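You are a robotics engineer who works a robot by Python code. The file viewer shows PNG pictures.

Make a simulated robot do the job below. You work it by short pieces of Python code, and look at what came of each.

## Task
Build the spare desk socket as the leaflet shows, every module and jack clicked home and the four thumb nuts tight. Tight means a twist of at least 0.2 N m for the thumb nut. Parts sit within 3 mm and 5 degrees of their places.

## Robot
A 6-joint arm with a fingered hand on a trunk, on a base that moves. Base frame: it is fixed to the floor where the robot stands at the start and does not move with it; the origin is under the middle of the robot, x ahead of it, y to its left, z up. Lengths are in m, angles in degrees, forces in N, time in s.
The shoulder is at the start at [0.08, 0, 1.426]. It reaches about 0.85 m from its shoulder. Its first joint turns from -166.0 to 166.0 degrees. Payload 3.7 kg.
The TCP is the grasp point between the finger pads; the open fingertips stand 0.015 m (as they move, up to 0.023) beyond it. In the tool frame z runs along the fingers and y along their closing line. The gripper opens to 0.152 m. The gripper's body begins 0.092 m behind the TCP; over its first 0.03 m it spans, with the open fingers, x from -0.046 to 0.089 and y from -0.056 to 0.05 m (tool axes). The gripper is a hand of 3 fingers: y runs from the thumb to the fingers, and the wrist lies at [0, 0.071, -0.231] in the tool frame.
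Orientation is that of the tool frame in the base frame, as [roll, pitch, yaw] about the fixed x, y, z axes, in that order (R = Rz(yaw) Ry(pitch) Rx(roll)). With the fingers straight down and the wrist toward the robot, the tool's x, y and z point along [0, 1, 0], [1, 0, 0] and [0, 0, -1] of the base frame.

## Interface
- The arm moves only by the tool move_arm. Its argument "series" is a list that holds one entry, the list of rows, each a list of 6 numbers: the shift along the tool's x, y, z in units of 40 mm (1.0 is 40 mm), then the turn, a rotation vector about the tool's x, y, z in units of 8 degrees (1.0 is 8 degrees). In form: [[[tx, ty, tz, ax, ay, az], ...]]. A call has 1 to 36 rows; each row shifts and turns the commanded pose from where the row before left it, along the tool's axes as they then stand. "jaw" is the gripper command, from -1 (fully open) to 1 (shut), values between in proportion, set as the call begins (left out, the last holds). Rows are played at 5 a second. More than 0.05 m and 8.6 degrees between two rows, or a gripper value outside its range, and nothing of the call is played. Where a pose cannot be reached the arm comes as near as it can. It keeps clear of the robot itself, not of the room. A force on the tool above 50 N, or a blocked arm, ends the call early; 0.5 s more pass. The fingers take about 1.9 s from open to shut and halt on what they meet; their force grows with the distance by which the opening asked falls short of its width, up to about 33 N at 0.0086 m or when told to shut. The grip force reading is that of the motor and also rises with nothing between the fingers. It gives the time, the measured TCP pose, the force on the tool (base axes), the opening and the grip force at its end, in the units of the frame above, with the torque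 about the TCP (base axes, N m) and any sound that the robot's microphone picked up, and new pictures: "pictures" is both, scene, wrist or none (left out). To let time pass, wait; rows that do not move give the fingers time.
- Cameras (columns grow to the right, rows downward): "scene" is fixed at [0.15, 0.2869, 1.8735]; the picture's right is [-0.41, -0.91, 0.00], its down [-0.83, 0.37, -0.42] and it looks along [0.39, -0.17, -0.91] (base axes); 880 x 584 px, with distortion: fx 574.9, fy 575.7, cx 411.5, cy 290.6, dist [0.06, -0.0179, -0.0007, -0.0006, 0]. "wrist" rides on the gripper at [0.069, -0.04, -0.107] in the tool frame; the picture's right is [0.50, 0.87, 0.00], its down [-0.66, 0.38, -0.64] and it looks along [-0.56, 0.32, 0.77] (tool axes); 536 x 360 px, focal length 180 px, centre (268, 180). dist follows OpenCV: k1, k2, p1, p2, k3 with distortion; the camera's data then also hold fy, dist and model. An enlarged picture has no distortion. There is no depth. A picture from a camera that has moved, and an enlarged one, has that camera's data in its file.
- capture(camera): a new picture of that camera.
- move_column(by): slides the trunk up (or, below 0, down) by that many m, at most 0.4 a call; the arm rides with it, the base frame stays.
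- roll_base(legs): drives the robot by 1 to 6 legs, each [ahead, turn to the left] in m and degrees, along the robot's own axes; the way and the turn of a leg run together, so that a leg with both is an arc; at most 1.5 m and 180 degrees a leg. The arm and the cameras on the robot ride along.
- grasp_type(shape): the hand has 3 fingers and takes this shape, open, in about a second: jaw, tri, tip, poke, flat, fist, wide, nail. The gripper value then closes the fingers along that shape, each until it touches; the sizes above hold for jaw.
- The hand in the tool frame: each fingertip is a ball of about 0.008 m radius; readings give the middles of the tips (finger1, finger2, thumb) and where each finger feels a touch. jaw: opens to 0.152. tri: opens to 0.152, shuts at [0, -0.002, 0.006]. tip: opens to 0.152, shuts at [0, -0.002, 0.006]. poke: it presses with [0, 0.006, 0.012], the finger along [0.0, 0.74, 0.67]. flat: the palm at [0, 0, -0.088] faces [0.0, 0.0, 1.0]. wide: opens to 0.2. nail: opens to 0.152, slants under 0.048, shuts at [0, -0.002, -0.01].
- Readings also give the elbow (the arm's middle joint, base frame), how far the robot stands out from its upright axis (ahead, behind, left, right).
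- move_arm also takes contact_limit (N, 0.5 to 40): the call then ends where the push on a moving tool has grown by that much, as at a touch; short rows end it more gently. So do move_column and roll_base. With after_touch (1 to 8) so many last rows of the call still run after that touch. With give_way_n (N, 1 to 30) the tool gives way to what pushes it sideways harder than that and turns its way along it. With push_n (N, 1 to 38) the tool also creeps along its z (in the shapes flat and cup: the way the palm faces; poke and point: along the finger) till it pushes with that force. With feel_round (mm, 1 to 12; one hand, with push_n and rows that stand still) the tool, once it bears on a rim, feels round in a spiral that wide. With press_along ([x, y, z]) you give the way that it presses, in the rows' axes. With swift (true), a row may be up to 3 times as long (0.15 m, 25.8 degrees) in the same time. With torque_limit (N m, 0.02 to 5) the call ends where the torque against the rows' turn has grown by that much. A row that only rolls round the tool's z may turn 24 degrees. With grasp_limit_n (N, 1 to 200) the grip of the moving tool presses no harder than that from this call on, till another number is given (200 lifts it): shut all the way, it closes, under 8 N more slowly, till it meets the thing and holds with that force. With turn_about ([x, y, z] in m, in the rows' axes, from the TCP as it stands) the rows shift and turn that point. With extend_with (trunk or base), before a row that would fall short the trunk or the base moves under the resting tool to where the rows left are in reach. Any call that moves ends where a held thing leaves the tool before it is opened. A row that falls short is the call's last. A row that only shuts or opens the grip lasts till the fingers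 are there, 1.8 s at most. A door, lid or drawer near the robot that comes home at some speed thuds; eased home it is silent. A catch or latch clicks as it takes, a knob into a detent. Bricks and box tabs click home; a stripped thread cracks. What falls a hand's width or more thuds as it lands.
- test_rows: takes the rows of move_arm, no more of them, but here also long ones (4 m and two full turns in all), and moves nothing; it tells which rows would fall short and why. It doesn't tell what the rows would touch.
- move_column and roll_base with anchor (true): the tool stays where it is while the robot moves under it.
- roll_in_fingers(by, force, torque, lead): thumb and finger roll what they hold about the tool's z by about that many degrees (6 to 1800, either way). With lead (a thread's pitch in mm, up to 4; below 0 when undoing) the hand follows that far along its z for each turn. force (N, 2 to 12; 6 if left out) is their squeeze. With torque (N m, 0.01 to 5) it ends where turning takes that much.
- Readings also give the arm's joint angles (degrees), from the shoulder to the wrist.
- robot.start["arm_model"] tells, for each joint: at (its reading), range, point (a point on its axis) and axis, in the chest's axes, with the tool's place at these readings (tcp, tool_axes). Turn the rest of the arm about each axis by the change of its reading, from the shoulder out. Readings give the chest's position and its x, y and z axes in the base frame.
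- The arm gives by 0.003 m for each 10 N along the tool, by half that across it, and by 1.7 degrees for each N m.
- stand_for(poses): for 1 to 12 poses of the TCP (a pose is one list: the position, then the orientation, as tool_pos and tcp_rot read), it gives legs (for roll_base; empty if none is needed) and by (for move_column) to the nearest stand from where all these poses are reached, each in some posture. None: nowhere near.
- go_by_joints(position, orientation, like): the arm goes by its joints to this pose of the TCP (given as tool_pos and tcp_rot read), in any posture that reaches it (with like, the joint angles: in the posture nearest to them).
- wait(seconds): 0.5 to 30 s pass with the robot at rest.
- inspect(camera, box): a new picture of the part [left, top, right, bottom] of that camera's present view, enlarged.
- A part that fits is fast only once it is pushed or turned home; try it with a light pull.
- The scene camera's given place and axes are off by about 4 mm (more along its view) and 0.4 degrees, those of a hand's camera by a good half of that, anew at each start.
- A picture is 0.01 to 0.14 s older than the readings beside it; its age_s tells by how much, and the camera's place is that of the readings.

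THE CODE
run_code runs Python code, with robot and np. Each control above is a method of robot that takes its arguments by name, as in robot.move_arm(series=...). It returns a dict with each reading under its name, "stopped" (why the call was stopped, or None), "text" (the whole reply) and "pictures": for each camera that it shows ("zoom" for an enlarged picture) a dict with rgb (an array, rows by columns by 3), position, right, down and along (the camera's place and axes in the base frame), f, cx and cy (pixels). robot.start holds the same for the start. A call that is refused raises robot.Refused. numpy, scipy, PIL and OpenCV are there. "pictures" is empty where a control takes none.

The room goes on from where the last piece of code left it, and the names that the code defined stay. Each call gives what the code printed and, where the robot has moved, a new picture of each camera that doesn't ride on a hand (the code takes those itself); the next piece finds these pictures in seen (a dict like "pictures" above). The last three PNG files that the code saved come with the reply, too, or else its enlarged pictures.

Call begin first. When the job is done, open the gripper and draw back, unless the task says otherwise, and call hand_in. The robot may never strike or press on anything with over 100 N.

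Request:
begin()

```text
The code runs in /workdir/runs/start0.
clock: 0.0
tool_pos: [0.4521, -0.3953, 1.0844]
tcp_rot: [-179.9, -0.1, 89.9]
ft_force: [0.5, -0.2, -0.1]
ft_torque: [0.02, 0.03, 0.01]
opening: 0.1519
grip_force: 0.3
shape: jaw
fingertips: [[0.073, 0.0421, 0.0062], [-0.0725, 0.0415, 0.006], [0.0003, -0.0841, 0.0063]]
joint angles: [41.9, 78.5, 0.0, 2.3, -27.3, -110.6, -44.7]
elbow: [0.3296, -0.2311, 1.3922]
trunk travel left (down, up): [-0.786, 0.054]
robot x, y, heading: [-0.004, -0.0004, 0.0]
stands out: [0.585, 0.268, 0.304, 0.481]
chest position: [0.0004, 0.0001, 1.4257]
chest axes: [[1.0, 0.0, 0.0], [0.0, 1.0, 0.0001], [0.0, -0.0001, 1.0]]
at 0 s; pictures: scene
```

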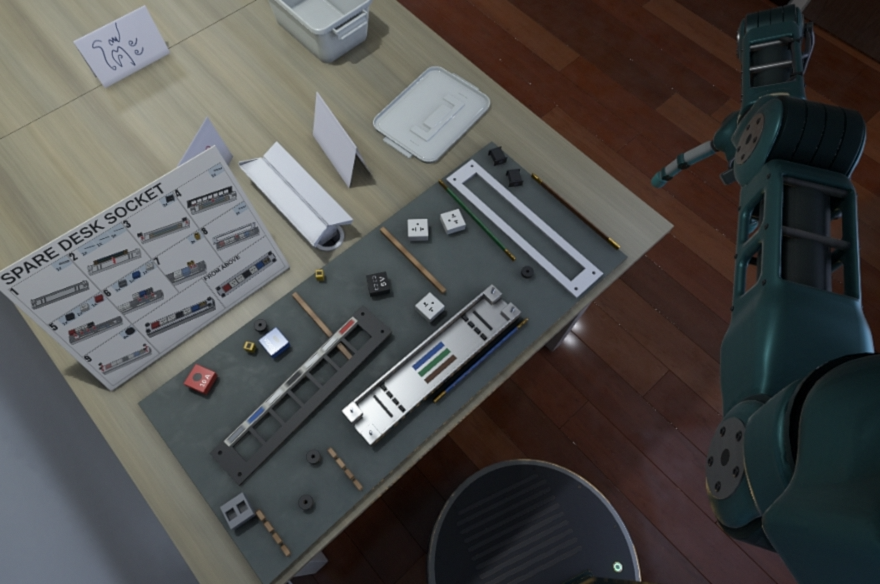

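```python
from PIL import Image
print(robot.start.keys())
print(robot.start['arm_model'])
def save(p,name):
    Image.fromarray(p['rgb']).save(name)
r=robot.inspect(camera='scene',box=[0,140,300,400])
z=r['pictures']['zoom']
print({k:v for k,v in z.items() if k!='rgb'}, z['rgb'].shape)
print({k:v for k,v in robot.start['pictures']['scene'].items() if k!='rgb'})
save(z,'leaf.png')
```

```text
dict_keys(['stopped', 'text', 'clock', 'tool_pos', 'tcp_rot', 'ft_force', 'ft_torque', 'opening', 'grip_force', 'shape', 'fingertips', 'joint angles', 'elbow', 'trunk travel left (down, up)', 'robot x, y, heading', 'stands out', 'chest position', 'chest axes', 'pictures', 'arm_model'])
{'at': [41.86, 78.45, 0.0, 2.29, -27.26, -110.59, -44.7], 'range': [[-164.0, 164.0], [-66.0, 124.0], [0.0, 0.0], [2.0, 147.0], [-164.0, 164.0], [-115.0, 55.0], [-172.0, 172.0]], 'point': [[0.0799, 0.0002, 0.0983], [0.08, 0.0002, 0.0001], [0.1547, -0.0667, -0.0204], [0.3342, -0.2276, -0.0339], [0.3916, -0.279, -0.0819], [0.5224, -0.3962, -0.1105], [0.4773, -0.3961, -0.1641]], 'axis': [[0.0, -0.0001, -1.0], [-0.6673, -0.7448, 0.0001], [0.0, 0.0, 0.0], [-0.6673, -0.7448, 0.0001], [0.7351, -0.6587, -0.1607], [-0.5384, -0.7111, 0.4522], [-0.6443, 0.0015, -0.7648]], 'slides': [False, False, False, False, False, False, False], 'tcp': [0.4512, -0.3959, -0.341], 'tool_axes': [[0.0006, 1.0, 0.0014], [1.0, -0.0006, -0.0019], [-0.0019, 0.0014, -1.0]]}
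{'position': array([0.15  , 0.2869, 1.8735]), 'right': array([-0.4061, -0.9138,  0.    ]), 'down': array([-0.8285,  0.3682, -0.4218]), 'along': array([ 0.3854, -0.1713, -0.9067]), 'f': 1291.9, 'cx': 1014.8, 'cy': 335.6, 'age_s': 0.107} (580, 880, 3)
{'position': array([0.15  , 0.2869, 1.8735]), 'right': array([-0.4061, -0.9138,  0.    ]), 'down': array([-0.8285,  0.3682, -0.4218]), 'along': array([ 0.3854, -0.1713, -0.9067]), 'f': 574.9, 'cx': 411.5, 'cy': 290.6, 'fy': 575.7, 'dist': array([ 0.06  , -0.0179, -0.0007, -0.0006,  0.    ]), 'model': 'radial', 'age_s': 0.107}
at 0 s; pictures: leaf.png
```

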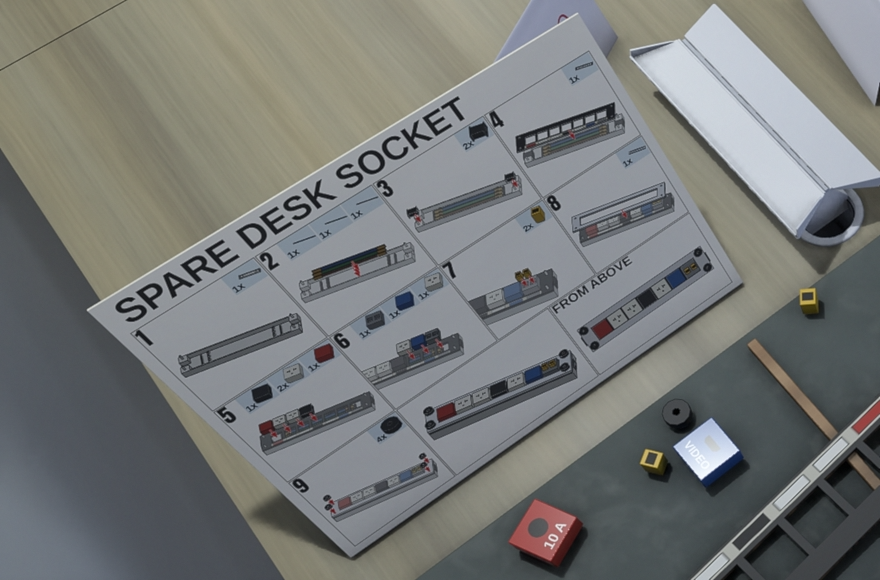

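```python
import cv2
def zoom(box,name=None,cam='scene'):
    z=robot.inspect(camera=cam,box=list(box))['pictures']['zoom']
    if name: save(z,name)
    return z
z1=zoom([0,215,150,315],'a.png')
z2=zoom([110,160,260,260],'b.png')
z3=zoom([25,290,175,390],'c.png')
print(z1['f'],z1['rgb'].shape)
```

```text
3382.8 (580, 880, 3)
at 0 s; pictures: a.png, b.png, c.png
```

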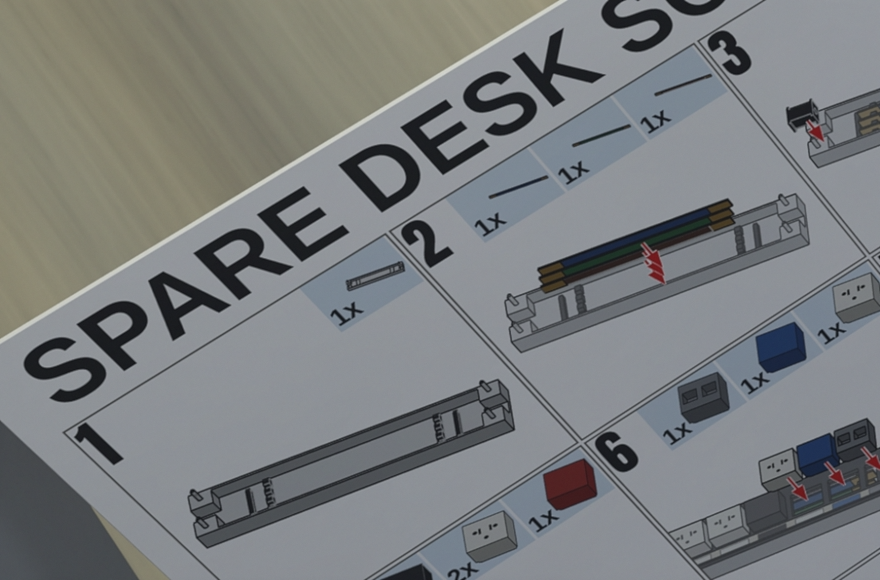

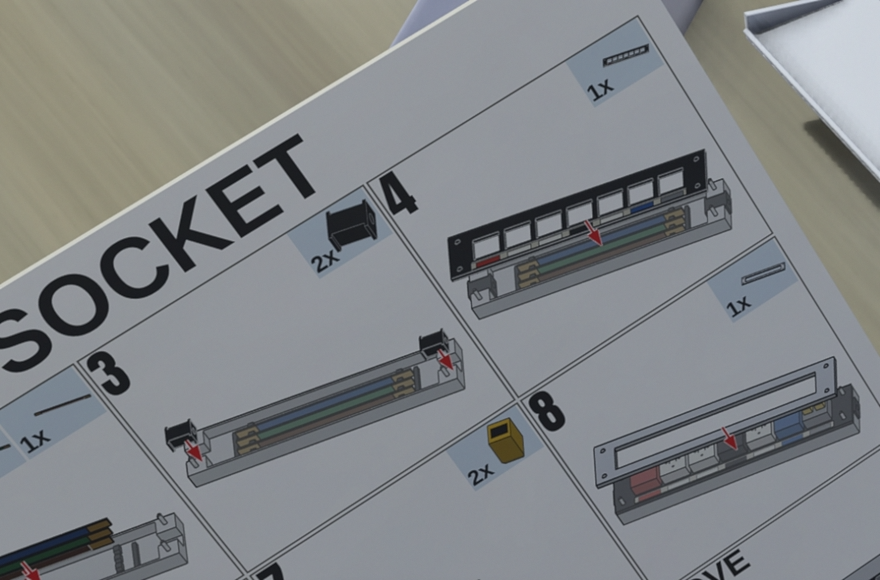

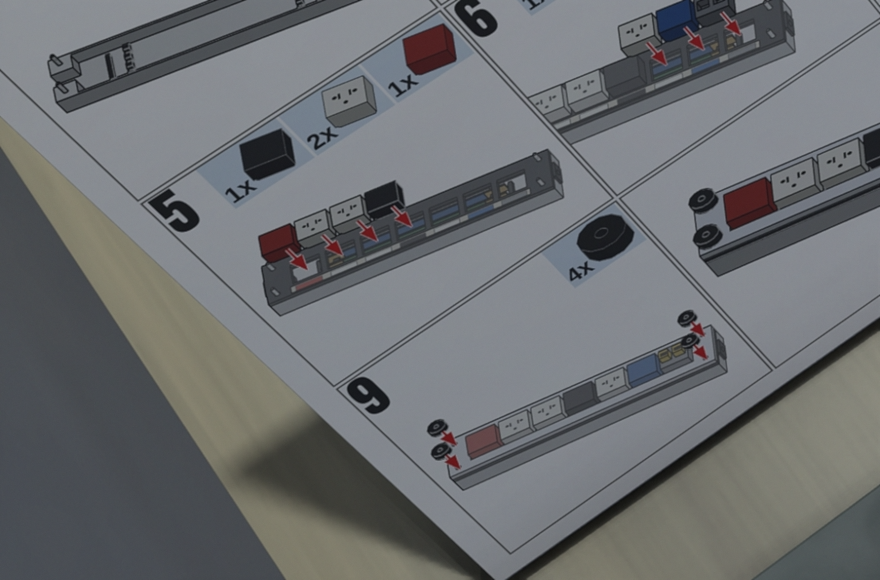

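```python
z1=zoom([100,225,250,325],'a.png')
z2=zoom([190,230,290,310],'b.png')
z3=zoom([130,280,230,350],'c.png')
```

```text
at 0 s; pictures: a.png, b.png, c.png
```

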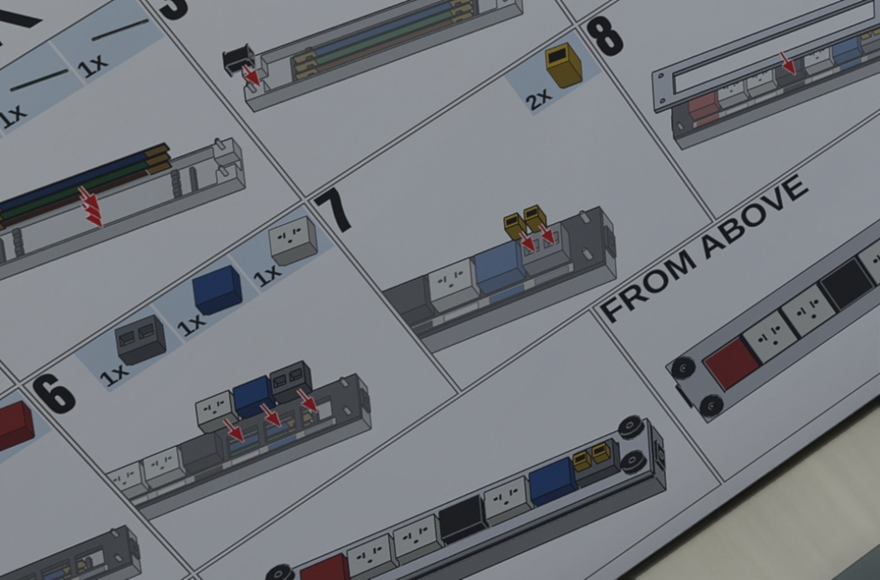

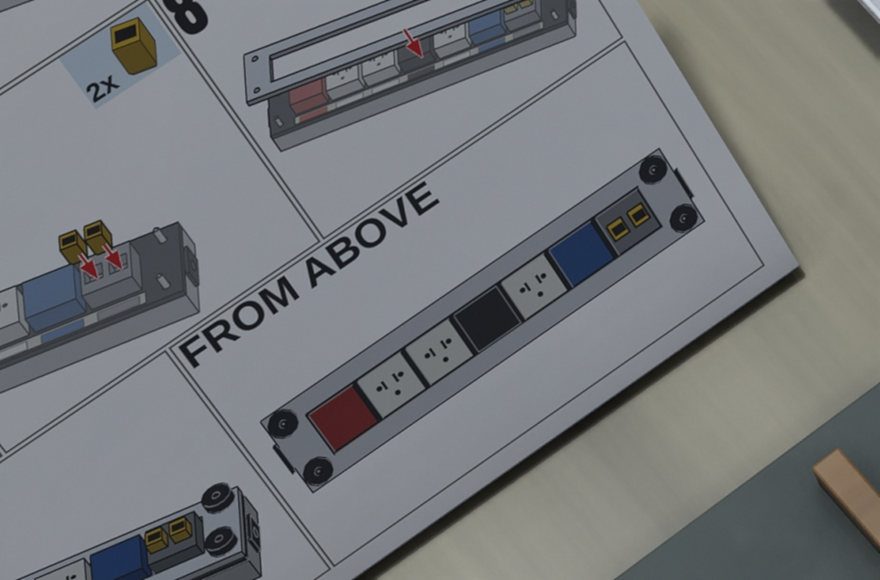

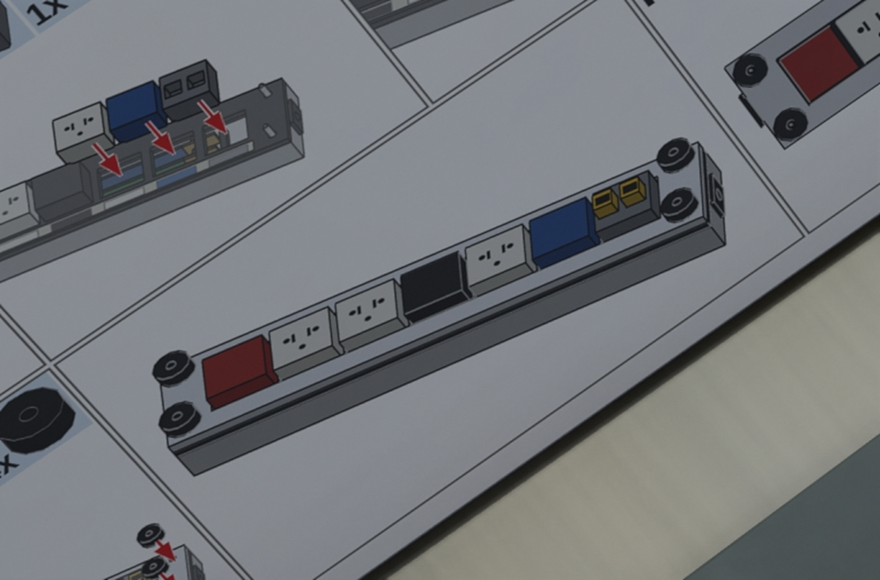

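```python
z1=zoom([330,270,560,460],'a.png')
z2=zoom([190,290,410,500],'b.png')
z3=zoom([420,130,640,310],'c.png')
```

```text
at 0 s; pictures: a.png, b.png, c.png
```

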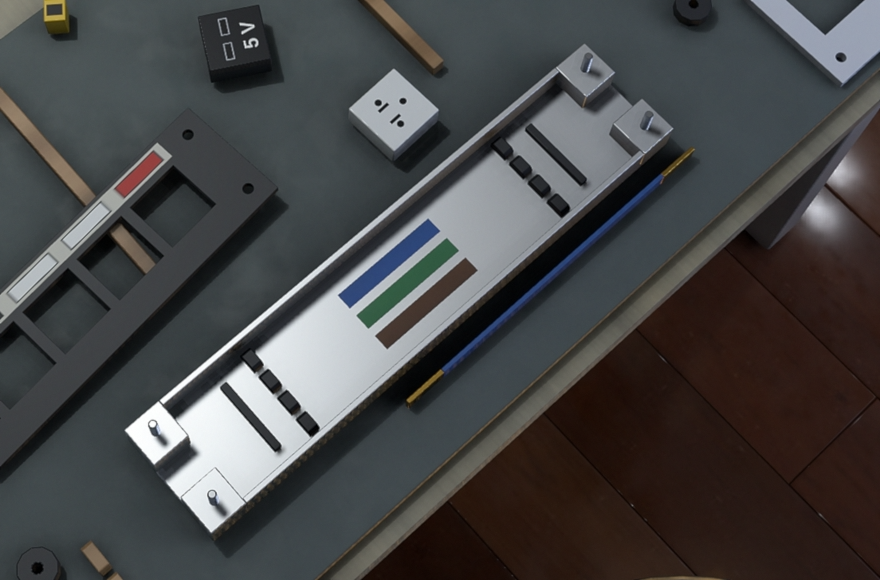

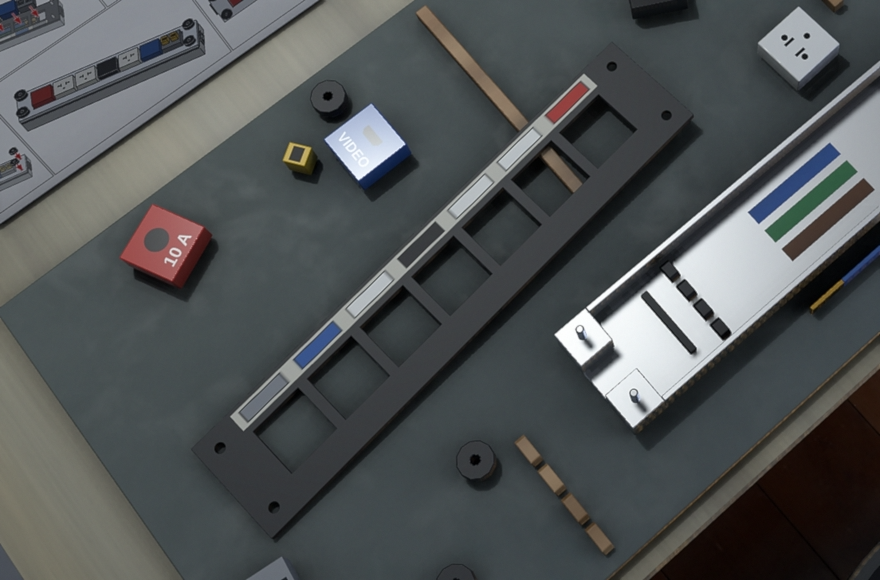

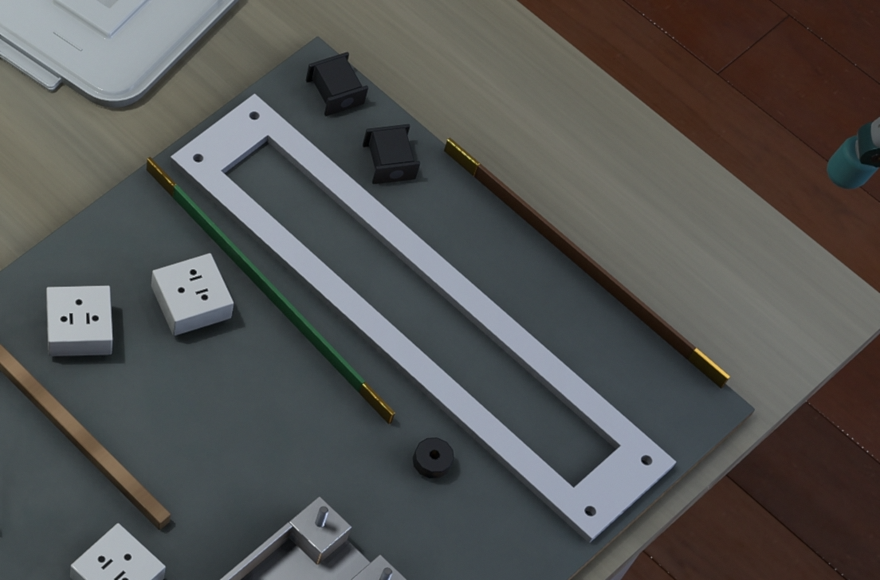

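```python
z1=zoom([200,440,380,584],'a.png')
z2=zoom([290,200,480,340],'b.png')
z3=zoom([450,270,550,340],'c.png')
```

```text
at 0 s; pictures: a.png, b.png, c.png
```

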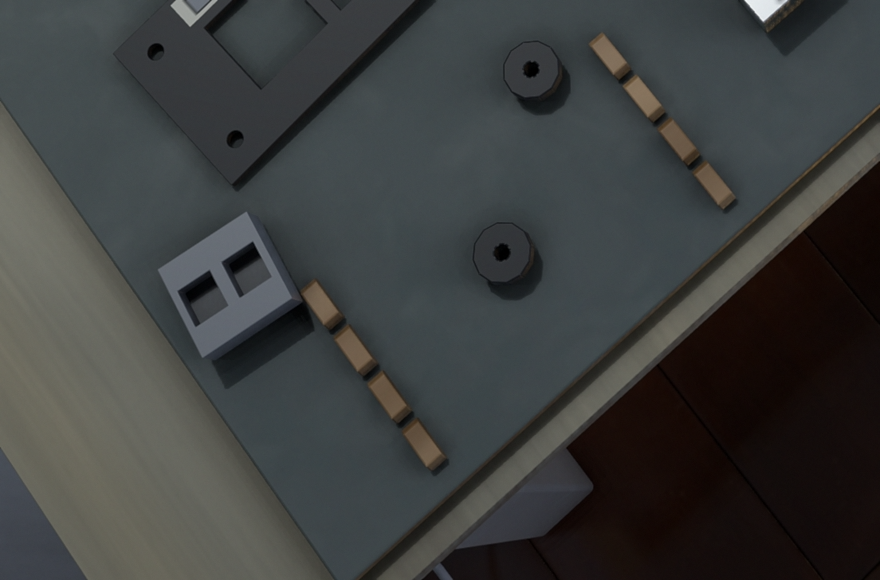

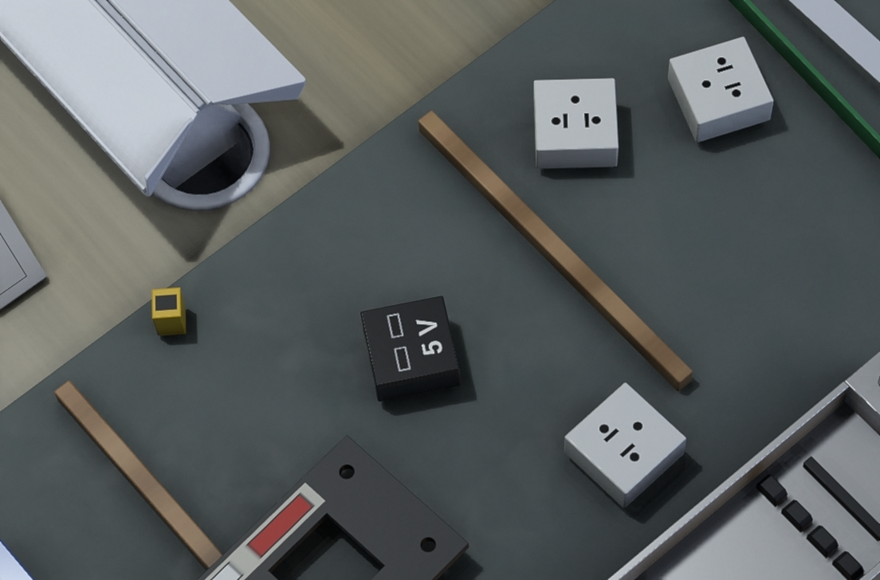

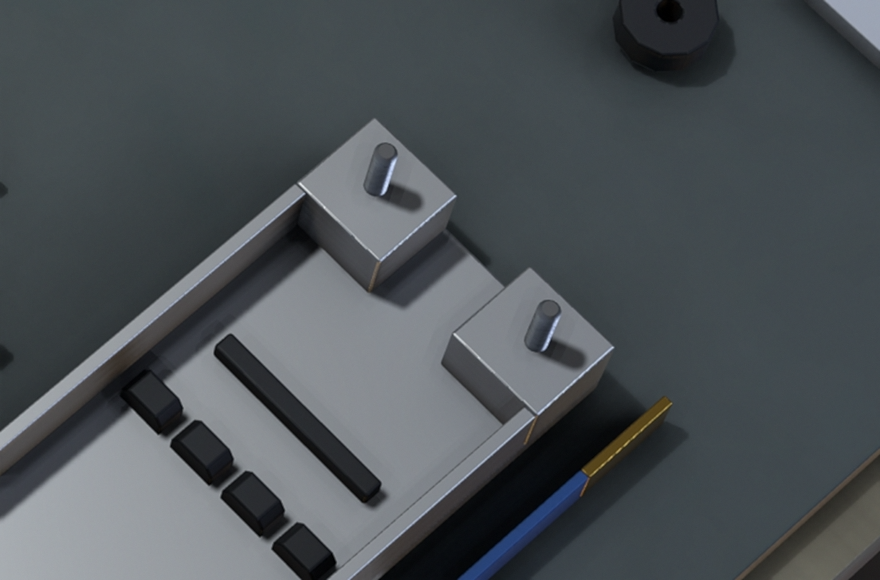

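```python
import time
from scipy.spatial.transform import Rotation as Rot
r=robot.capture(camera='wrist')
print(r['text'])
w=r['pictures']['wrist']
print({k:v for k,v in w.items() if k!='rgb'})
save(w,'a.png')
S0=robot.start['pictures']['scene']
def ray(p,u,v):
    if 'dist' in p and p.get('dist') is not None and np.any(p['dist']):
        K=np.array([[p['f'],0,p['cx']],[0,p.get('fy',p['f']),p['cy']],[0,0,1.]])
        x,y=cv2.undistortPoints(np.array([[[u,v]]],float),K,np.array(p['dist'],float))[0,0]
    else:
        x=(u-p['cx'])/p['f']; y=(v-p['cy'])/p.get('fy',p['f'])
    d=np.array(p['right'])*x+np.array(p['down'])*y+np.array(p['along'])
    return np.array(p['position'],float),d/np.linalg.norm(d)
def onz(p,u,v,z):
    o,d=ray(p,u,v); return o+d*(z-o[2])/d[2]
for z in (0.75,0.85,0.9,0.95):
    print(z,[onz(S0,u,v,z).round(3) for u,v in [(672,228),(627,257),(490,143),(140,402),(353,410),(492,293),(530,540)]])
```

```text
taken
{'position': array([ 0.4124, -0.3267,  1.1916]), 'right': array([ 0.8657,  0.5005, -0.0013]), 'down': array([ 0.3845, -0.6633,  0.642 ]), 'along': array([ 0.3205, -0.5563, -0.7667]), 'f': 179.6, 'cx': 268.0, 'cy': 180.0, 'age_s': 0.105}
0.75 [array([ 0.531, -0.522,  0.75 ]), array([ 0.509, -0.391,  0.75 ]), array([ 0.911, -0.261,  0.75 ]), array([0.624, 0.656, 0.75 ]), array([0.439, 0.284, 0.75 ]), array([ 0.552, -0.081,  0.75 ]), array([0.096, 0.08 , 0.75 ])]
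0.85 [array([ 0.497, -0.45 ,  0.85 ]), array([ 0.477, -0.331,  0.85 ]), array([ 0.844, -0.212,  0.85 ]), array([0.582, 0.623, 0.85 ]), array([0.413, 0.284, 0.85 ]), array([ 0.516, -0.048,  0.85 ]), array([0.101, 0.099, 0.85 ])]
0.9 [array([ 0.48 , -0.414,  0.9  ]), array([ 0.461, -0.301,  0.9  ]), array([ 0.81 , -0.187,  0.9  ]), array([0.56 , 0.607, 0.9  ]), array([0.4  , 0.284, 0.9  ]), array([ 0.498, -0.032,  0.9  ]), array([0.103, 0.108, 0.9  ])]
0.95 [array([ 0.463, -0.378,  0.95 ]), array([ 0.445, -0.271,  0.95 ]), array([ 0.776, -0.163,  0.95 ]), array([0.539, 0.59 , 0.95 ]), array([0.387, 0.285, 0.95 ]), array([ 0.481, -0.016,  0.95 ]), array([0.106, 0.117, 0.95 ])]
at 0 s; pictures: a.png
```

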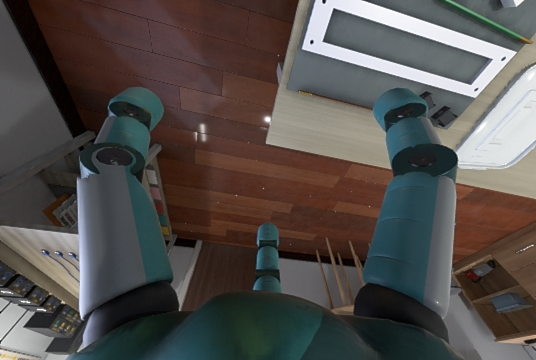

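```python
def tri(*obs):
    A=np.zeros((3,3));b=np.zeros(3);rs=[]
    for p,u,v in obs:
        o,d=ray(p,u,v);M=np.eye(3)-np.outer(d,d);A+=M;b+=M@o;rs.append((o,M))
    X=np.linalg.solve(A,b)
    return X,[round(float(np.linalg.norm(M@(X-o))),4) for o,M in rs]
def proj(p,X):
    X=np.asarray(X,float)
    d=X-np.array(p['position']);x=d@np.array(p['right']);y=d@np.array(p['down']);z=d@np.array(p['along'])
    x=x/z;y=y/z
    if p.get('dist') is not None:
        k1,k2,p1,p2,k3=p['dist'];r2=x*x+y*y;g=1+k1*r2+k2*r2*r2+k3*r2**3
        x,y=x*g+2*p1*x*y+p2*(r2+2*x*x),y*g+p1*(r2+2*y*y)+2*p2*x*y
    return np.stack([x*p['f']+p['cx'],y*p.get('fy',p['f'])+p['cy']],-1)
zw=zoom([260,0,536,180],'a.png','wrist')
zs=zoom([420,130,690,310],'b.png')
print(zw['rgb'].shape,zw['f'])
```

```text
(360, 536, 3) 348.7
at 0 s; pictures: a.png, b.png
```

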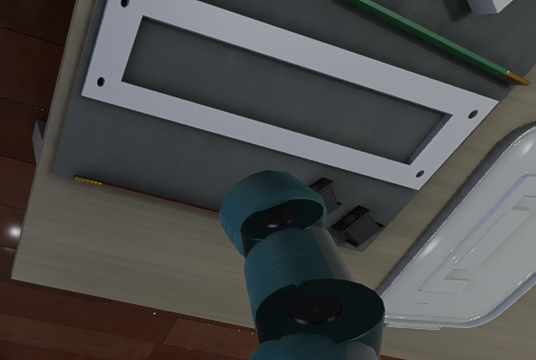

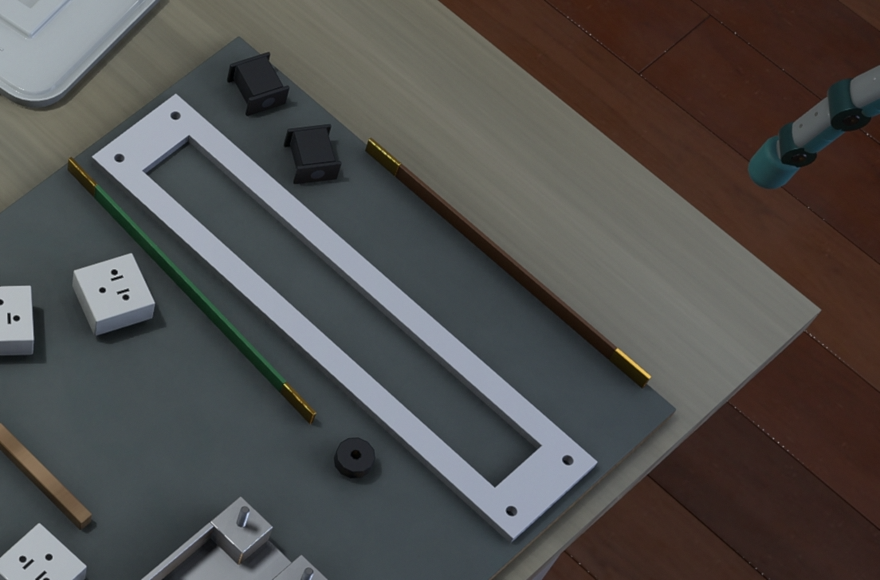

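```python
for n,a,b in [('corner',(820,311),(11,279)),('h1',(567,460),(100.5,81.5)),('h2',(511,511),(124,2)),('h3',(175,115),(420,174)),('h4',(119,158),(472,115)),('mat',(675,410),(54,176))]:
    print(n,tri((zs,*a),(zw,*b)))
```

```text
corner (array([ 0.53852929, -0.54931134,  0.72269316]), [0.0053, 0.0053])
h1 (array([ 0.49784605, -0.2997376 ,  0.76007209]), [0.0047, 0.0047])
h2 (array([ 0.48023076, -0.24574735,  0.76107634]), [0.0047, 0.0047])
h3 (array([ 0.8609884 , -0.18526565,  0.76017285]), [0.0011, 0.0011])
h4 (array([ 0.84289831, -0.13107945,  0.76074247]), [0.0011, 0.0011])
mat (array([ 0.50797366, -0.3965615 ,  0.74327632]), [0.0029, 0.0029])
at 0 s; pictures: none, as the robot has not moved
```

```python
def ortho(p,xr,yr,z,res=0.001,mask=False):
    # image up = +x, image left = +y
    xs=np.arange(xr[1],xr[0],-res); ys=np.arange(yr[1],yr[0],-res)
    X,Y=np.meshgrid(xs,ys,indexing='ij')
    P=np.stack([X,Y,np.full_like(X,z)],-1)
    uv=proj(p,P).astype(np.float32)
    im=cv2.remap(p['rgb'],uv[...,0],uv[...,1],cv2.INTER_CUBIC)
    if mask:
        h,w_=p['rgb'].shape[:2]
        m=np.minimum(np.minimum(uv[...,0],w_-1-uv[...,0]),np.minimum(uv[...,1],h-1-uv[...,1]))
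        return im,m
    return im
def grid(im,xr,yr,res,step=0.05):
    im=np.ascontiguousarray(im.copy())
    for x in np.arange(np.ceil(xr[0]/step)*step,xr[1],step):
        r_=int(round((xr[1]-x)/res)); cv2.line(im,(0,r_),(12,r_),(255,255,0),1); cv2.putText(im,'%.3f'%x,(14,r_+4),0,0.4,(255,255,0),1)
    for y in np.arange(np.ceil(yr[0]/step)*step,yr[1],step):
        c=int(round((yr[1]-y)/res)); cv2.line(im,(c,0),(c,12),(255,255,0),1); cv2.putText(im,'%.3f'%y,(c-20,24),0,0.4,(255,255,0),1)
    for x in np.arange(np.ceil(xr[0]/step)*step,xr[1],step):
        for y in np.arange(np.ceil(yr[0]/step)*step,yr[1],step):
            cv2.drawMarker(im,(int(round((yr[1]-y)/res)),int(round((xr[1]-x)/res))),(255,255,0),cv2.MARKER_CROSS,5,1)
    return im
def mosaic(ps,xr,yr,z,res):
    best=None
    for p in ps:
        im,m=ortho(p,xr,yr,z,res,True)
        if best is None: best=m;out=im
        else:
            k=m>best;out[k]=im[k];best=np.maximum(best,m)
    return out
t=time.time()
tiles0=[zoom([u,v,u+200,v+132]) for u in range(120,620,160) for v in (120,230,340,452)]
print(time.time()-t)
xr=(0.25,0.98);yr=(-0.48,0.75)
im=mosaic(tiles0,xr,yr,0.755,0.0008)
Image.fromarray(grid(im,xr,yr,0.0008,0.1)).save('a.png')
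```

```text
25.27751088142395
at 0 s; pictures: a.png
```

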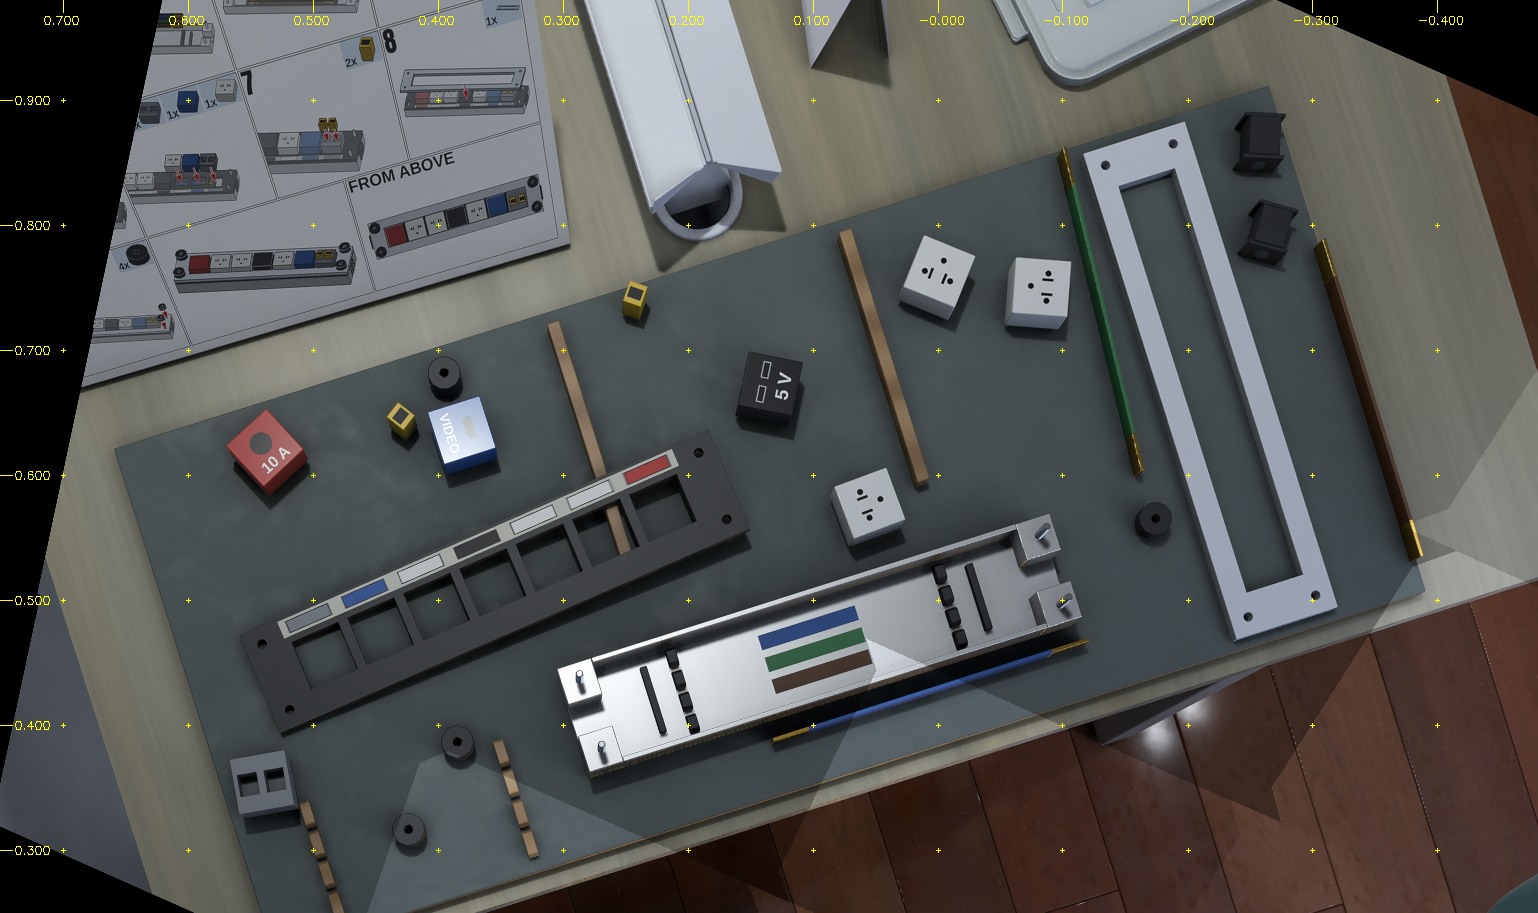

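```python
Z6=[0,0,0,0,0,0]
LAST={}
def mv(rows,**kw):
    global LAST
    r=robot.move_arm(series=[[list(map(float,x)) for x in rows]],**kw); LAST=r; return r
shp={}
for s in ['jaw','tri','tip','nail']:
    r=robot.grasp_type(shape=s); print(s,r['opening'],r['fingertips'])
    for j in [-0.5,0,0.2,0.4,0.6,0.8,0.9,1.0]:
        r=mv([Z6]*2,jaw=j); shp[s,j]=r
        print('  ',j,r['opening'],r['grip_force'],r['fingertips'])
    mv([Z6],jaw=-1)
print(r['text'])
```

```text
jaw 0.1519 [[0.073, 0.0421, 0.0062], [-0.0725, 0.0415, 0.006], [0.0003, -0.0841, 0.0063]]
   -0.5 0.1113 0.0 [[0.0561, 0.0336, 0.0064], [-0.0552, 0.0332, 0.0054], [0.0004, -0.0658, 0.0059]]
   0 0.074 0.1 [[0.0387, 0.0226, 0.0061], [-0.0393, 0.0231, 0.0061], [-0.0001, -0.0459, 0.0061]]
   0.2 0.06 0.1 [[0.0334, 0.0193, 0.0057], [-0.0343, 0.0182, 0.0061], [-0.0011, -0.0385, 0.0057]]
   0.4 0.0449 0.0 [[0.0276, 0.0148, 0.0056], [-0.0273, 0.0159, 0.0057], [-0.0007, -0.0309, 0.0059]]
   0.6 0.0314 0.1 [[0.0206, 0.011, 0.0064], [-0.0204, 0.0102, 0.0065], [-0.0004, -0.0232, 0.0059]]
   0.8 0.0146 0.1 [[0.0114, 0.0059, 0.0048], [-0.0107, 0.0057, 0.0047], [-0.0003, -0.0123, 0.0055]]
   0.9 0.0061 0.0 [[0.0092, 0.0047, 0.0062], [-0.0094, 0.0052, 0.0062], [0.0, -0.0112, 0.0066]]
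   1.0 0.0 32.6 [[0.0053, 0.0039, 0.0055], [-0.0049, 0.0032, 0.0059], [-0.0006, -0.0057, 0.0061]]
tri 0.1515 [[0.0724, 0.0423, 0.006], [-0.0718, 0.0418, 0.0064], [0.0002, -0.0847, 0.0059]]
   -0.5 0.113 0.0 [[0.0567, 0.0326, 0.0058], [-0.0578, 0.0332, 0.0064], [-0.0001, -0.0651, 0.0058]]
   0 0.0752 0.1 [[0.039, 0.0234, 0.0062], [-0.0388, 0.0229, 0.0056], [0.0004, -0.0466, 0.0063]]
   0.2 0.0609 0.0 [[0.0324, 0.0197, 0.0057], [-0.0334, 0.0192, 0.0062], [-0.0004, -0.0386, 0.0059]]
   0.4 0.0446 0.1 [[0.027, 0.0156, 0.0058], [-0.0263, 0.0162, 0.0067], [0.0003, -0.0307, 0.0057]]
   0.6 0.0302 0.1 [[0.0193, 0.0113, 0.0065], [-0.0202, 0.0113, 0.0058], [0.0008, -0.0238, 0.0055]]
   0.8 0.016 0.0 [[0.0114, 0.0057, 0.0043], [-0.0107, 0.0057, 0.0038], [-0.0004, -0.0133, 0.0052]]
   0.9 0.0082 0.0 [[0.0085, 0.005, 0.0056], [-0.0073, 0.0054, 0.0051], [0.0001, -0.0102, 0.0043]]
   1.0 0.0 33.2 [[0.0051, 0.0036, 0.0042], [-0.0047, 0.0033, 0.0056], [-0.001, -0.0059, 0.005]]
tip 0.1518 [[0.0728, 0.0424, 0.0056], [-0.0737, 0.0417, 0.0065], [-0.0004, -0.0851, 0.006]]
   -0.5 0.1114 0.0 [[0.056, 0.0341, 0.0072], [-0.056, 0.0329, 0.0066], [0.0004, -0.066, 0.0057]]
   0 0.0747 0.1 [[0.0388, 0.0235, 0.0064], [-0.0394, 0.0233, 0.0061], [0.0, -0.0463, 0.006]]
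   0.2 0.0609 0.0 [[0.0335, 0.0195, 0.0059], [-0.0333, 0.0186, 0.0062], [0.0005, -0.0389, 0.0056]]
   0.4 0.0456 0.1 [[0.0257, 0.0152, 0.0062], [-0.0265, 0.0141, 0.0059], [0.0005, -0.0314, 0.0054]]
   0.6 0.0295 0.0 [[0.0148, 0.0094, 0.0047], [-0.0152, 0.009, 0.0038], [0.0001, -0.0187, 0.0041]]
   0.8 0.0156 0.1 [[0.0113, 0.0069, 0.0054], [-0.0122, 0.0064, 0.0045], [0.0, -0.0149, 0.0058]]
   0.9 0.0083 0.0 [[0.0067, 0.0043, 0.0044], [-0.0076, 0.0038, 0.0039], [0.0004, -0.0089, 0.0041]]
   1.0 0.0002 32.8 [[0.0054, 0.0026, 0.0061], [-0.0055, 0.0036, 0.0063], [0.0005, -0.0064, 0.0055]]
nail 0.1514 [[0.0724, 0.0423, 0.0061], [-0.0726, 0.0418, 0.0063], [-0.001, -0.0847, 0.0058]]
   -0.5 0.1098 0.1 [[0.0562, 0.0322, 0.0067], [-0.0561, 0.0314, 0.0055], [-0.0002, -0.0653, 0.0061]]
   0 0.0747 0.1 [[0.0389, 0.0233, 0.0058], [-0.0396, 0.0232, 0.006], [-0.0004, -0.0465, 0.0063]]
   0.2 0.0612 0.1 [[0.0314, 0.0183, -0.0021], [-0.032, 0.0179, -0.0004], [0.0002, -0.037, 0.0]]
   0.4 0.0471 0.2 [[0.0271, 0.0152, -0.0092], [-0.0262, 0.0146, -0.0095], [-0.0005, -0.0313, -0.0104]]
   0.6 0.0291 0.0 [[0.0191, 0.0106, -0.0101], [-0.0186, 0.0096, -0.011], [0.0003, -0.0226, -0.0099]]
   0.8 0.0149 0.1 [[0.0134, 0.0073, -0.0102], [-0.0131, 0.008, -0.0101], [-0.0006, -0.0162, -0.0101]]
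   0.9 0.008 0.0 [[0.0111, 0.0057, -0.0112], [-0.0101, 0.0065, -0.0098], [0.0001, -0.0124, -0.0102]]
   1.0 0.0001 32.3 [[0.0064, 0.0025, -0.0113], [-0.0067, 0.003, -0.0098], [0.0003, -0.0059, -0.011]]
clock: 54.1
tool_pos: [0.4521, -0.3953, 1.0844]
tcp_rot: [-179.9, -0.1, 89.9]
ft_force: [-0.1, -0.2, 0.3]
mean force: [0.02, 0.06, -0.07]
ft_torque: [0.03, -0.01, 0.03]
opening: 0.0001
grip_force: 32.3
shape: nail
fingertips: [[0.0064, 0.0025, -0.0113], [-0.0067, 0.003, -0.0098], [0.0003, -0.0059, -0.011]]
joint angles: [41.9, 78.5, 0.0, 2.3, -27.3, -110.6, -44.7]
elbow: [0.3296, -0.2311, 1.3922]
joints allow a turn about the tool's z of: [0.0, 0.0]
trunk travel left (down, up): [-0.786, 0.054]
robot x, y, heading: [-0.004, -0.0004, 0.0]
stands out: [0.585, 0.268, 0.304, 0.457]
chest position: [0.0005, 0.0001, 1.4257]
chest axes: [[1.0, 0.0, 0.0], [0.0, 1.0, 0.0001], [0.0, -0.0001, 1.0]]
at 56 s; pictures: scene
```

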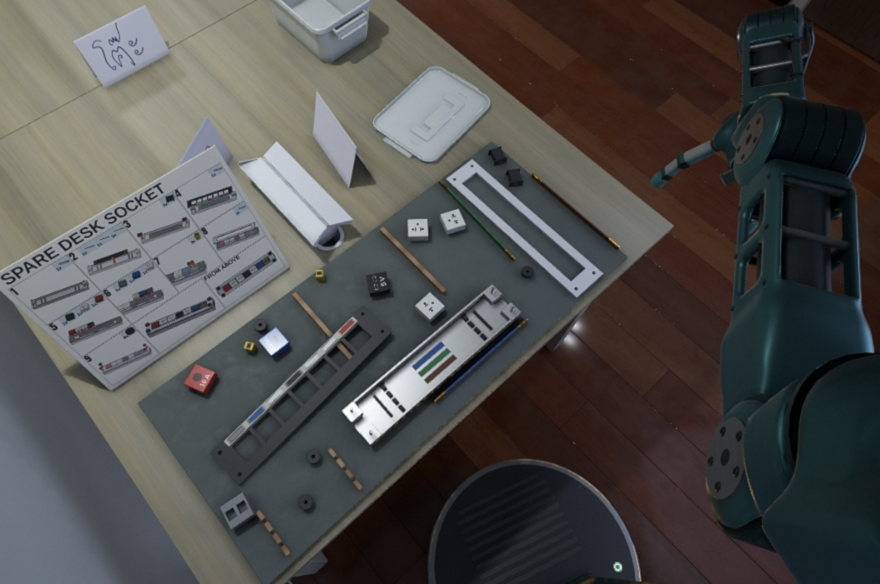

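```python
AM=robot.start['arm_model']
JI=[0,1,3,4,5,6]
q0=np.array(AM['at']);PT=np.array(AM['point']);AX=np.array(AM['axis']);RNG=np.array(AM['range'])
def rodr(a,t):
    K=np.array([[0,-a[2],a[1]],[a[2],0,-a[0]],[-a[1],a[0],0]]);return np.eye(3)+np.sin(t)*K+(1-np.cos(t))*K@K
AXn=np.array([a/max(np.linalg.norm(a),1e-9) for a in AX])
Rt0=np.array(AM['tool_axes']).T
def fk(q,full=False):
    R=np.eye(3);t=np.zeros(3);pts=[];axs=[]
    for i in JI:
        pts.append(R@PT[i]+t);axs.append(R@AXn[i])
        Ri=rodr(AXn[i],np.radians(q[i]-q0[i]));ti=PT[i]-Ri@PT[i]
        t=R@ti+t;R=R@Ri
    p=R@np.array(AM['tcp'])+t;Rr=R@Rt0
    return (p,Rr,np.array(pts),np.array(axs)) if full else (p,Rr)
def ik(p,R,q,it=60):
    q=np.array(q,float)
    for k in range(it):
        pp,RR,pts,axs=fk(q,True)
        e=np.r_[p-pp,0.3*Rot.from_matrix(R@RR.T).as_rotvec()]
        if np.linalg.norm(e)<1e-4: return q,True
        J=np.vstack([np.cross(axs,pp-pts).T,0.3*axs.T])
        dq=J.T@np.linalg.solve(J@J.T+1e-4*np.eye(6),e)
        dq*=min(1,0.4/np.abs(dq).max())
        q[JI]+=np.degrees(dq);q=np.clip(q,RNG[:,0],RNG[:,1])
    return q,False
def Rdown(yaw): return Rot.from_euler('xyz',[180,0,yaw],degrees=True).as_matrix()
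print(Rdown(90).round(2))
rng=np.random.default_rng(0)
def iks(p,R,n=12):
    out=[]
    for k in range(n):
        q=RNG[:,0]+(RNG[:,1]-RNG[:,0])*rng.random(7); q[0]=-np.degrees(np.arctan2(p[1],p[0]-0.08)); q[1]=rng.uniform(0,90); q[3]=rng.uniform(30,120)
        q,ok=ik(p,R,q,40)
        if ok and not any(np.abs(q-o).max()<2 for o in out): out.append(q)
    return out
for cz in (1.426,1.25,1.1,0.95):
    print('chest',cz)
    for yaw in range(-180,180,30):
        s=iks(np.array([0.46,0.09,0.78-cz]),Rdown(yaw),8)
        print('  ',yaw,[x[JI].round(0).astype(int).tolist() for x in s])
```

```text
[[ 0.  1.  0.]
 [ 1. -0. -0.]
 [ 0.  0. -1.]]
chest 1.426
   -180 [[-23, 26, 44, -36, -88, -60]]
   -150 [[-24, 17, 59, -41, -75, -85]]
   -120 [[-21, 10, 69, -37, -57, -114]]
   -90 [[-16, 6, 74, -15, -42, -156]]
   -60 [[-10, 6, 74, 19, -43, 150]]
   -30 [[-5, 10, 68, 38, -59, 110]]
   0 [[-3, 18, 58, 41, -77, 82]]
   30 [[-4, 27, 42, 35, -89, 57]]
   60 []
   90 []
   120 []
   150 [[-20, 39, 18, -24, -90, -33]]
chest 1.25
   -180 []
   -150 [[-24, 15, 100, -41, -105, -111]]
   -120 [[-21, 10, 108, -30, -90, -136]]
   -90 [[-16, 7, 112, -10, -80, -166]]
   -60 [[-10, 7, 112, 13, -81, 162]]
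   -30 [[-5, 11, 107, 32, -92, 133]]
   0 [[-3, 16, 99, 42, -107, 109]]
   30 []
   60 []
   90 []
   120 []
   150 []
chest 1.1
   -180 []
   -150 []
   -120 []
   -90 [[-16, 23, 128, -11, -112, -172]]
   -60 [[-10, 23, 128, 14, -112, 169]]
   -30 []
   0 []
   30 []
   60 []
   90 []
   120 []
   150 []
chest 0.95
   -180 []
   -150 []
   -120 []
   -90 []
   -60 []
   -30 []
   0 []
   30 []
   60 []
   90 []
   120 []
   150 []
at 56 s; pictures: none, as the robot has not moved
```

```python
def pose(r=None):
    r=r or LAST
    return np.array(r['tool_pos'],float),Rot.from_euler('xyz',r['tcp_rot'],degrees=True).as_matrix()
def eul(R): return Rot.from_matrix(R).as_euler('xyz',degrees=True)
def rows_between(p0,R0,p1,R1,step=0.035,astep=7.0):
    rv=Rot.from_matrix(R0.T@R1).as_rotvec()
    n=int(max(1,np.ceil(np.linalg.norm(p1-p0)/step-1e-9),np.ceil(np.degrees(np.linalg.norm(rv))/astep-1e-9)))
    rows=[];R=R0.copy()
    for k in range(n):
        rows.append(np.r_[R.T@((p1-p0)/n)/0.04,np.degrees(rv/n)/8]); R=R@Rot.from_rotvec(rv/n).as_matrix()
    return rows
def brief(r=None):
    r=r or LAST
    print('pos',r['tool_pos'],'rot',r['tcp_rot'],'F',r['ft_force'],'T',r['ft_torque'],'open',r['opening'],'grip',r['grip_force'],'stop',r['stopped'],'q',r['joint angles'])
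def call(name,**kw):
    global LAST
    r=getattr(robot,name)(**kw); LAST=r; return r
def goto(p=None,R=None,step=0.035,astep=7.0,**kw):
    p0,R0=pose()
    p=p0 if p is None else np.array(p,float); R=R0 if R is None else R
    if np.isscalar(R): R=Rdown(R)
    rows=rows_between(p0,R0,p,R,step,astep)
    while rows:
        r=mv(rows[:36],**kw); rows=rows[36:]
        if r['stopped']: print('STOPPED',r['stopped']); break
    return r
def test(p,R):
    p0,R0=pose()
    if np.isscalar(R): R=Rdown(R)
    rows=rows_between(p0,R0,np.array(p,float),R,0.1,20)
    return robot.test_rows(series=[[list(map(float,x)) for x in rows]])
call('grasp_type',shape='jaw'); brief()
t=test([0.45,0.05,0.97],-130); print(t['text'])
r=call('go_by_joints',position=[0.45,0.05,0.97],orientation=[180,0,-130]); print(r['text'])
w=robot.capture(camera='wrist')['pictures']['wrist']; save(w,'a.png')
```

```text
pos [0.4521, -0.3953, 1.0844] rot [-179.9, -0.1, 89.9] F [0.8, 0.9, 0.3] T [0.02, -0.01, 0.01] open 0.1513 grip 0.0 stop None q [41.9, 78.5, 0.0, 2.3, -27.3, -110.6, -44.7]
would fall short: row 1, 2, 3, 4, 5, 6, 7, 8 (row 1: joint 3 at its end (1 is at the shoulder); short by 0.056 m and 17.0 degrees; another posture of the arm reaches the last pose; with extend_with the robot looks for a place from which the rows are in reach)
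fingertips at the last pose, as now bent (base frame): [[0.37, 0.02, 0.964], [0.463, 0.132, 0.964], [0.514, -0.005, 0.964]]
clock: 60.1
tool_pos: [0.4495, 0.0494, 0.9697]
tcp_rot: [-179.9, 0.0, -129.9]
ft_force: [-0.9, 0.1, 0.7]
ft_torque: [-0.05, -0.02, -0.02]
opening: 0.1513
grip_force: 0.1
shape: jaw
fingertips: [[0.0727, 0.0414, 0.006], [-0.0726, 0.0423, 0.0062], [-0.0007, -0.0854, 0.0063]]
joint angles: [-17.0, 8.9, 0.0, 112.5, -32.9, -95.6, -134.2]
elbow: [0.1637, 0.0253, 1.0925]
trunk travel left (down, up): [-0.786, 0.054]
robot x, y, heading: [-0.004, -0.0004, 0.0]
stands out: [0.527, 0.268, 0.304, 0.304]
chest position: [0.0003, 0.0003, 1.4255]
chest axes: [[1.0, 0.0, 0.0001], [0.0, 1.0, 0.0], [-0.0001, 0.0, 1.0]]
at 60 s; pictures: scene, a.png
```

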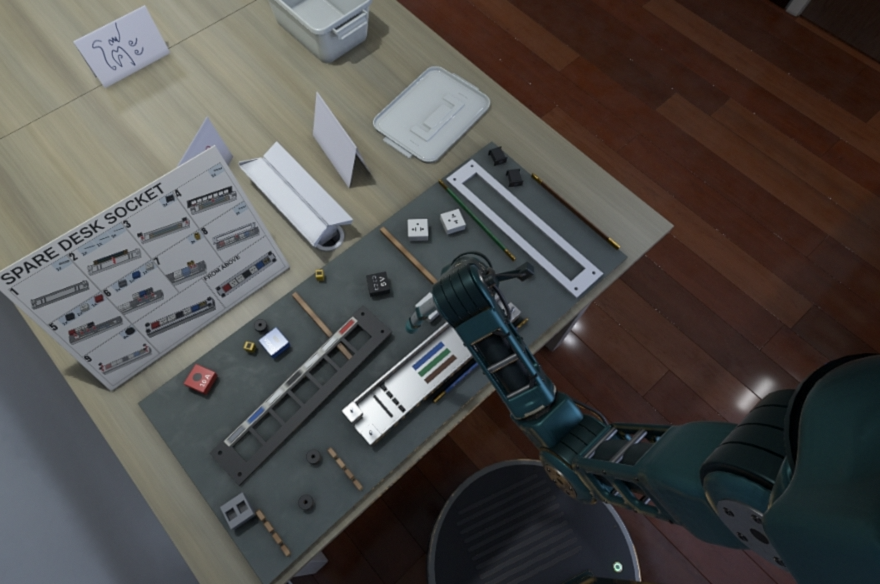

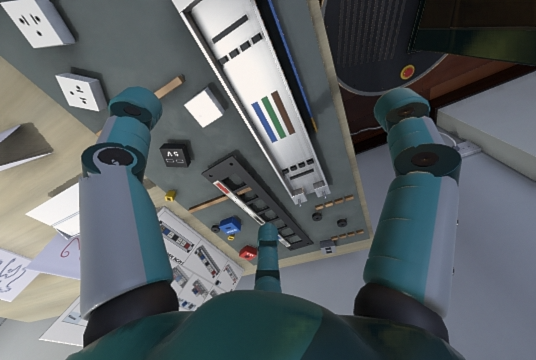

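```python
def yawrange(d,cz,z=0.77):
    p=np.array([0.08+d,0,z-cz]);out=[]
    for sgn in (1,-1):
        q=None;lo=None;hi=None
        for a in range(4,184,4):
            R=Rdown(-90+sgn*a)
            if q is None:
                s=[x for x in iks(p,R,2) if x[5]<0]
                if not s: continue
                q=s[0];lo=a
            q2,ok=ik(p,R,q,25)
            if not ok: break
            q=q2;hi=a
            if a>40 and lo is None: break
        out.append((lo,hi))
    return out
t=time.time()
for cz in (1.48,1.42,1.35,1.25,1.15):
    print(cz,[(d,yawrange(d,cz)[0]) for d in (0.15,0.2,0.25,0.3,0.35,0.4,0.45,0.5,0.55,0.6,0.65)])
print(time.time()-t)
zoom([380,240,560,360],'a.png');
```

```text
1.48 [(0.15, (4, 180)), (0.2, (12, 180)), (0.25, (4, 180)), (0.3, (4, 180)), (0.35, (8, 100)), (0.4, (8, 60)), (0.45, (None, None)), (0.5, (None, None)), (0.55, (None, None)), (0.6, (None, None)), (0.65, (None, None))]
1.42 [(0.15, (4, 136)), (0.2, (12, 136)), (0.25, (4, 144)), (0.3, (8, 172)), (0.35, (8, 180)), (0.4, (8, 116)), (0.45, (4, 76)), (0.5, (8, 28)), (0.55, (None, None)), (0.6, (None, None)), (0.65, (None, None))]
1.35 [(0.15, (16, 100)), (0.2, (4, 104)), (0.25, (8, 108)), (0.3, (8, 112)), (0.35, (8, 120)), (0.4, (12, 140)), (0.45, (8, 124)), (0.5, (8, 80)), (0.55, (16, 36)), (0.6, (None, None)), (0.65, (None, None))]
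1.25 [(0.15, (8, 72)), (0.2, (16, 76)), (0.25, (8, 76)), (0.3, (8, 80)), (0.35, (16, 88)), (0.4, (8, 92)), (0.45, (8, 104)), (0.5, (8, 136)), (0.55, (8, 88)), (0.6, (12, 44)), (0.65, (None, None))]
1.15 [(0.15, (None, None)), (0.2, (None, None)), (0.25, (40, 40)), (0.3, (12, 48)), (0.35, (12, 56)), (0.4, (12, 68)), (0.45, (12, 76)), (0.5, (16, 88)), (0.55, (8, 116)), (0.6, (8, 76)), (0.65, (12, 28))]
124.19978785514832
at 60 s; pictures: a.png
```

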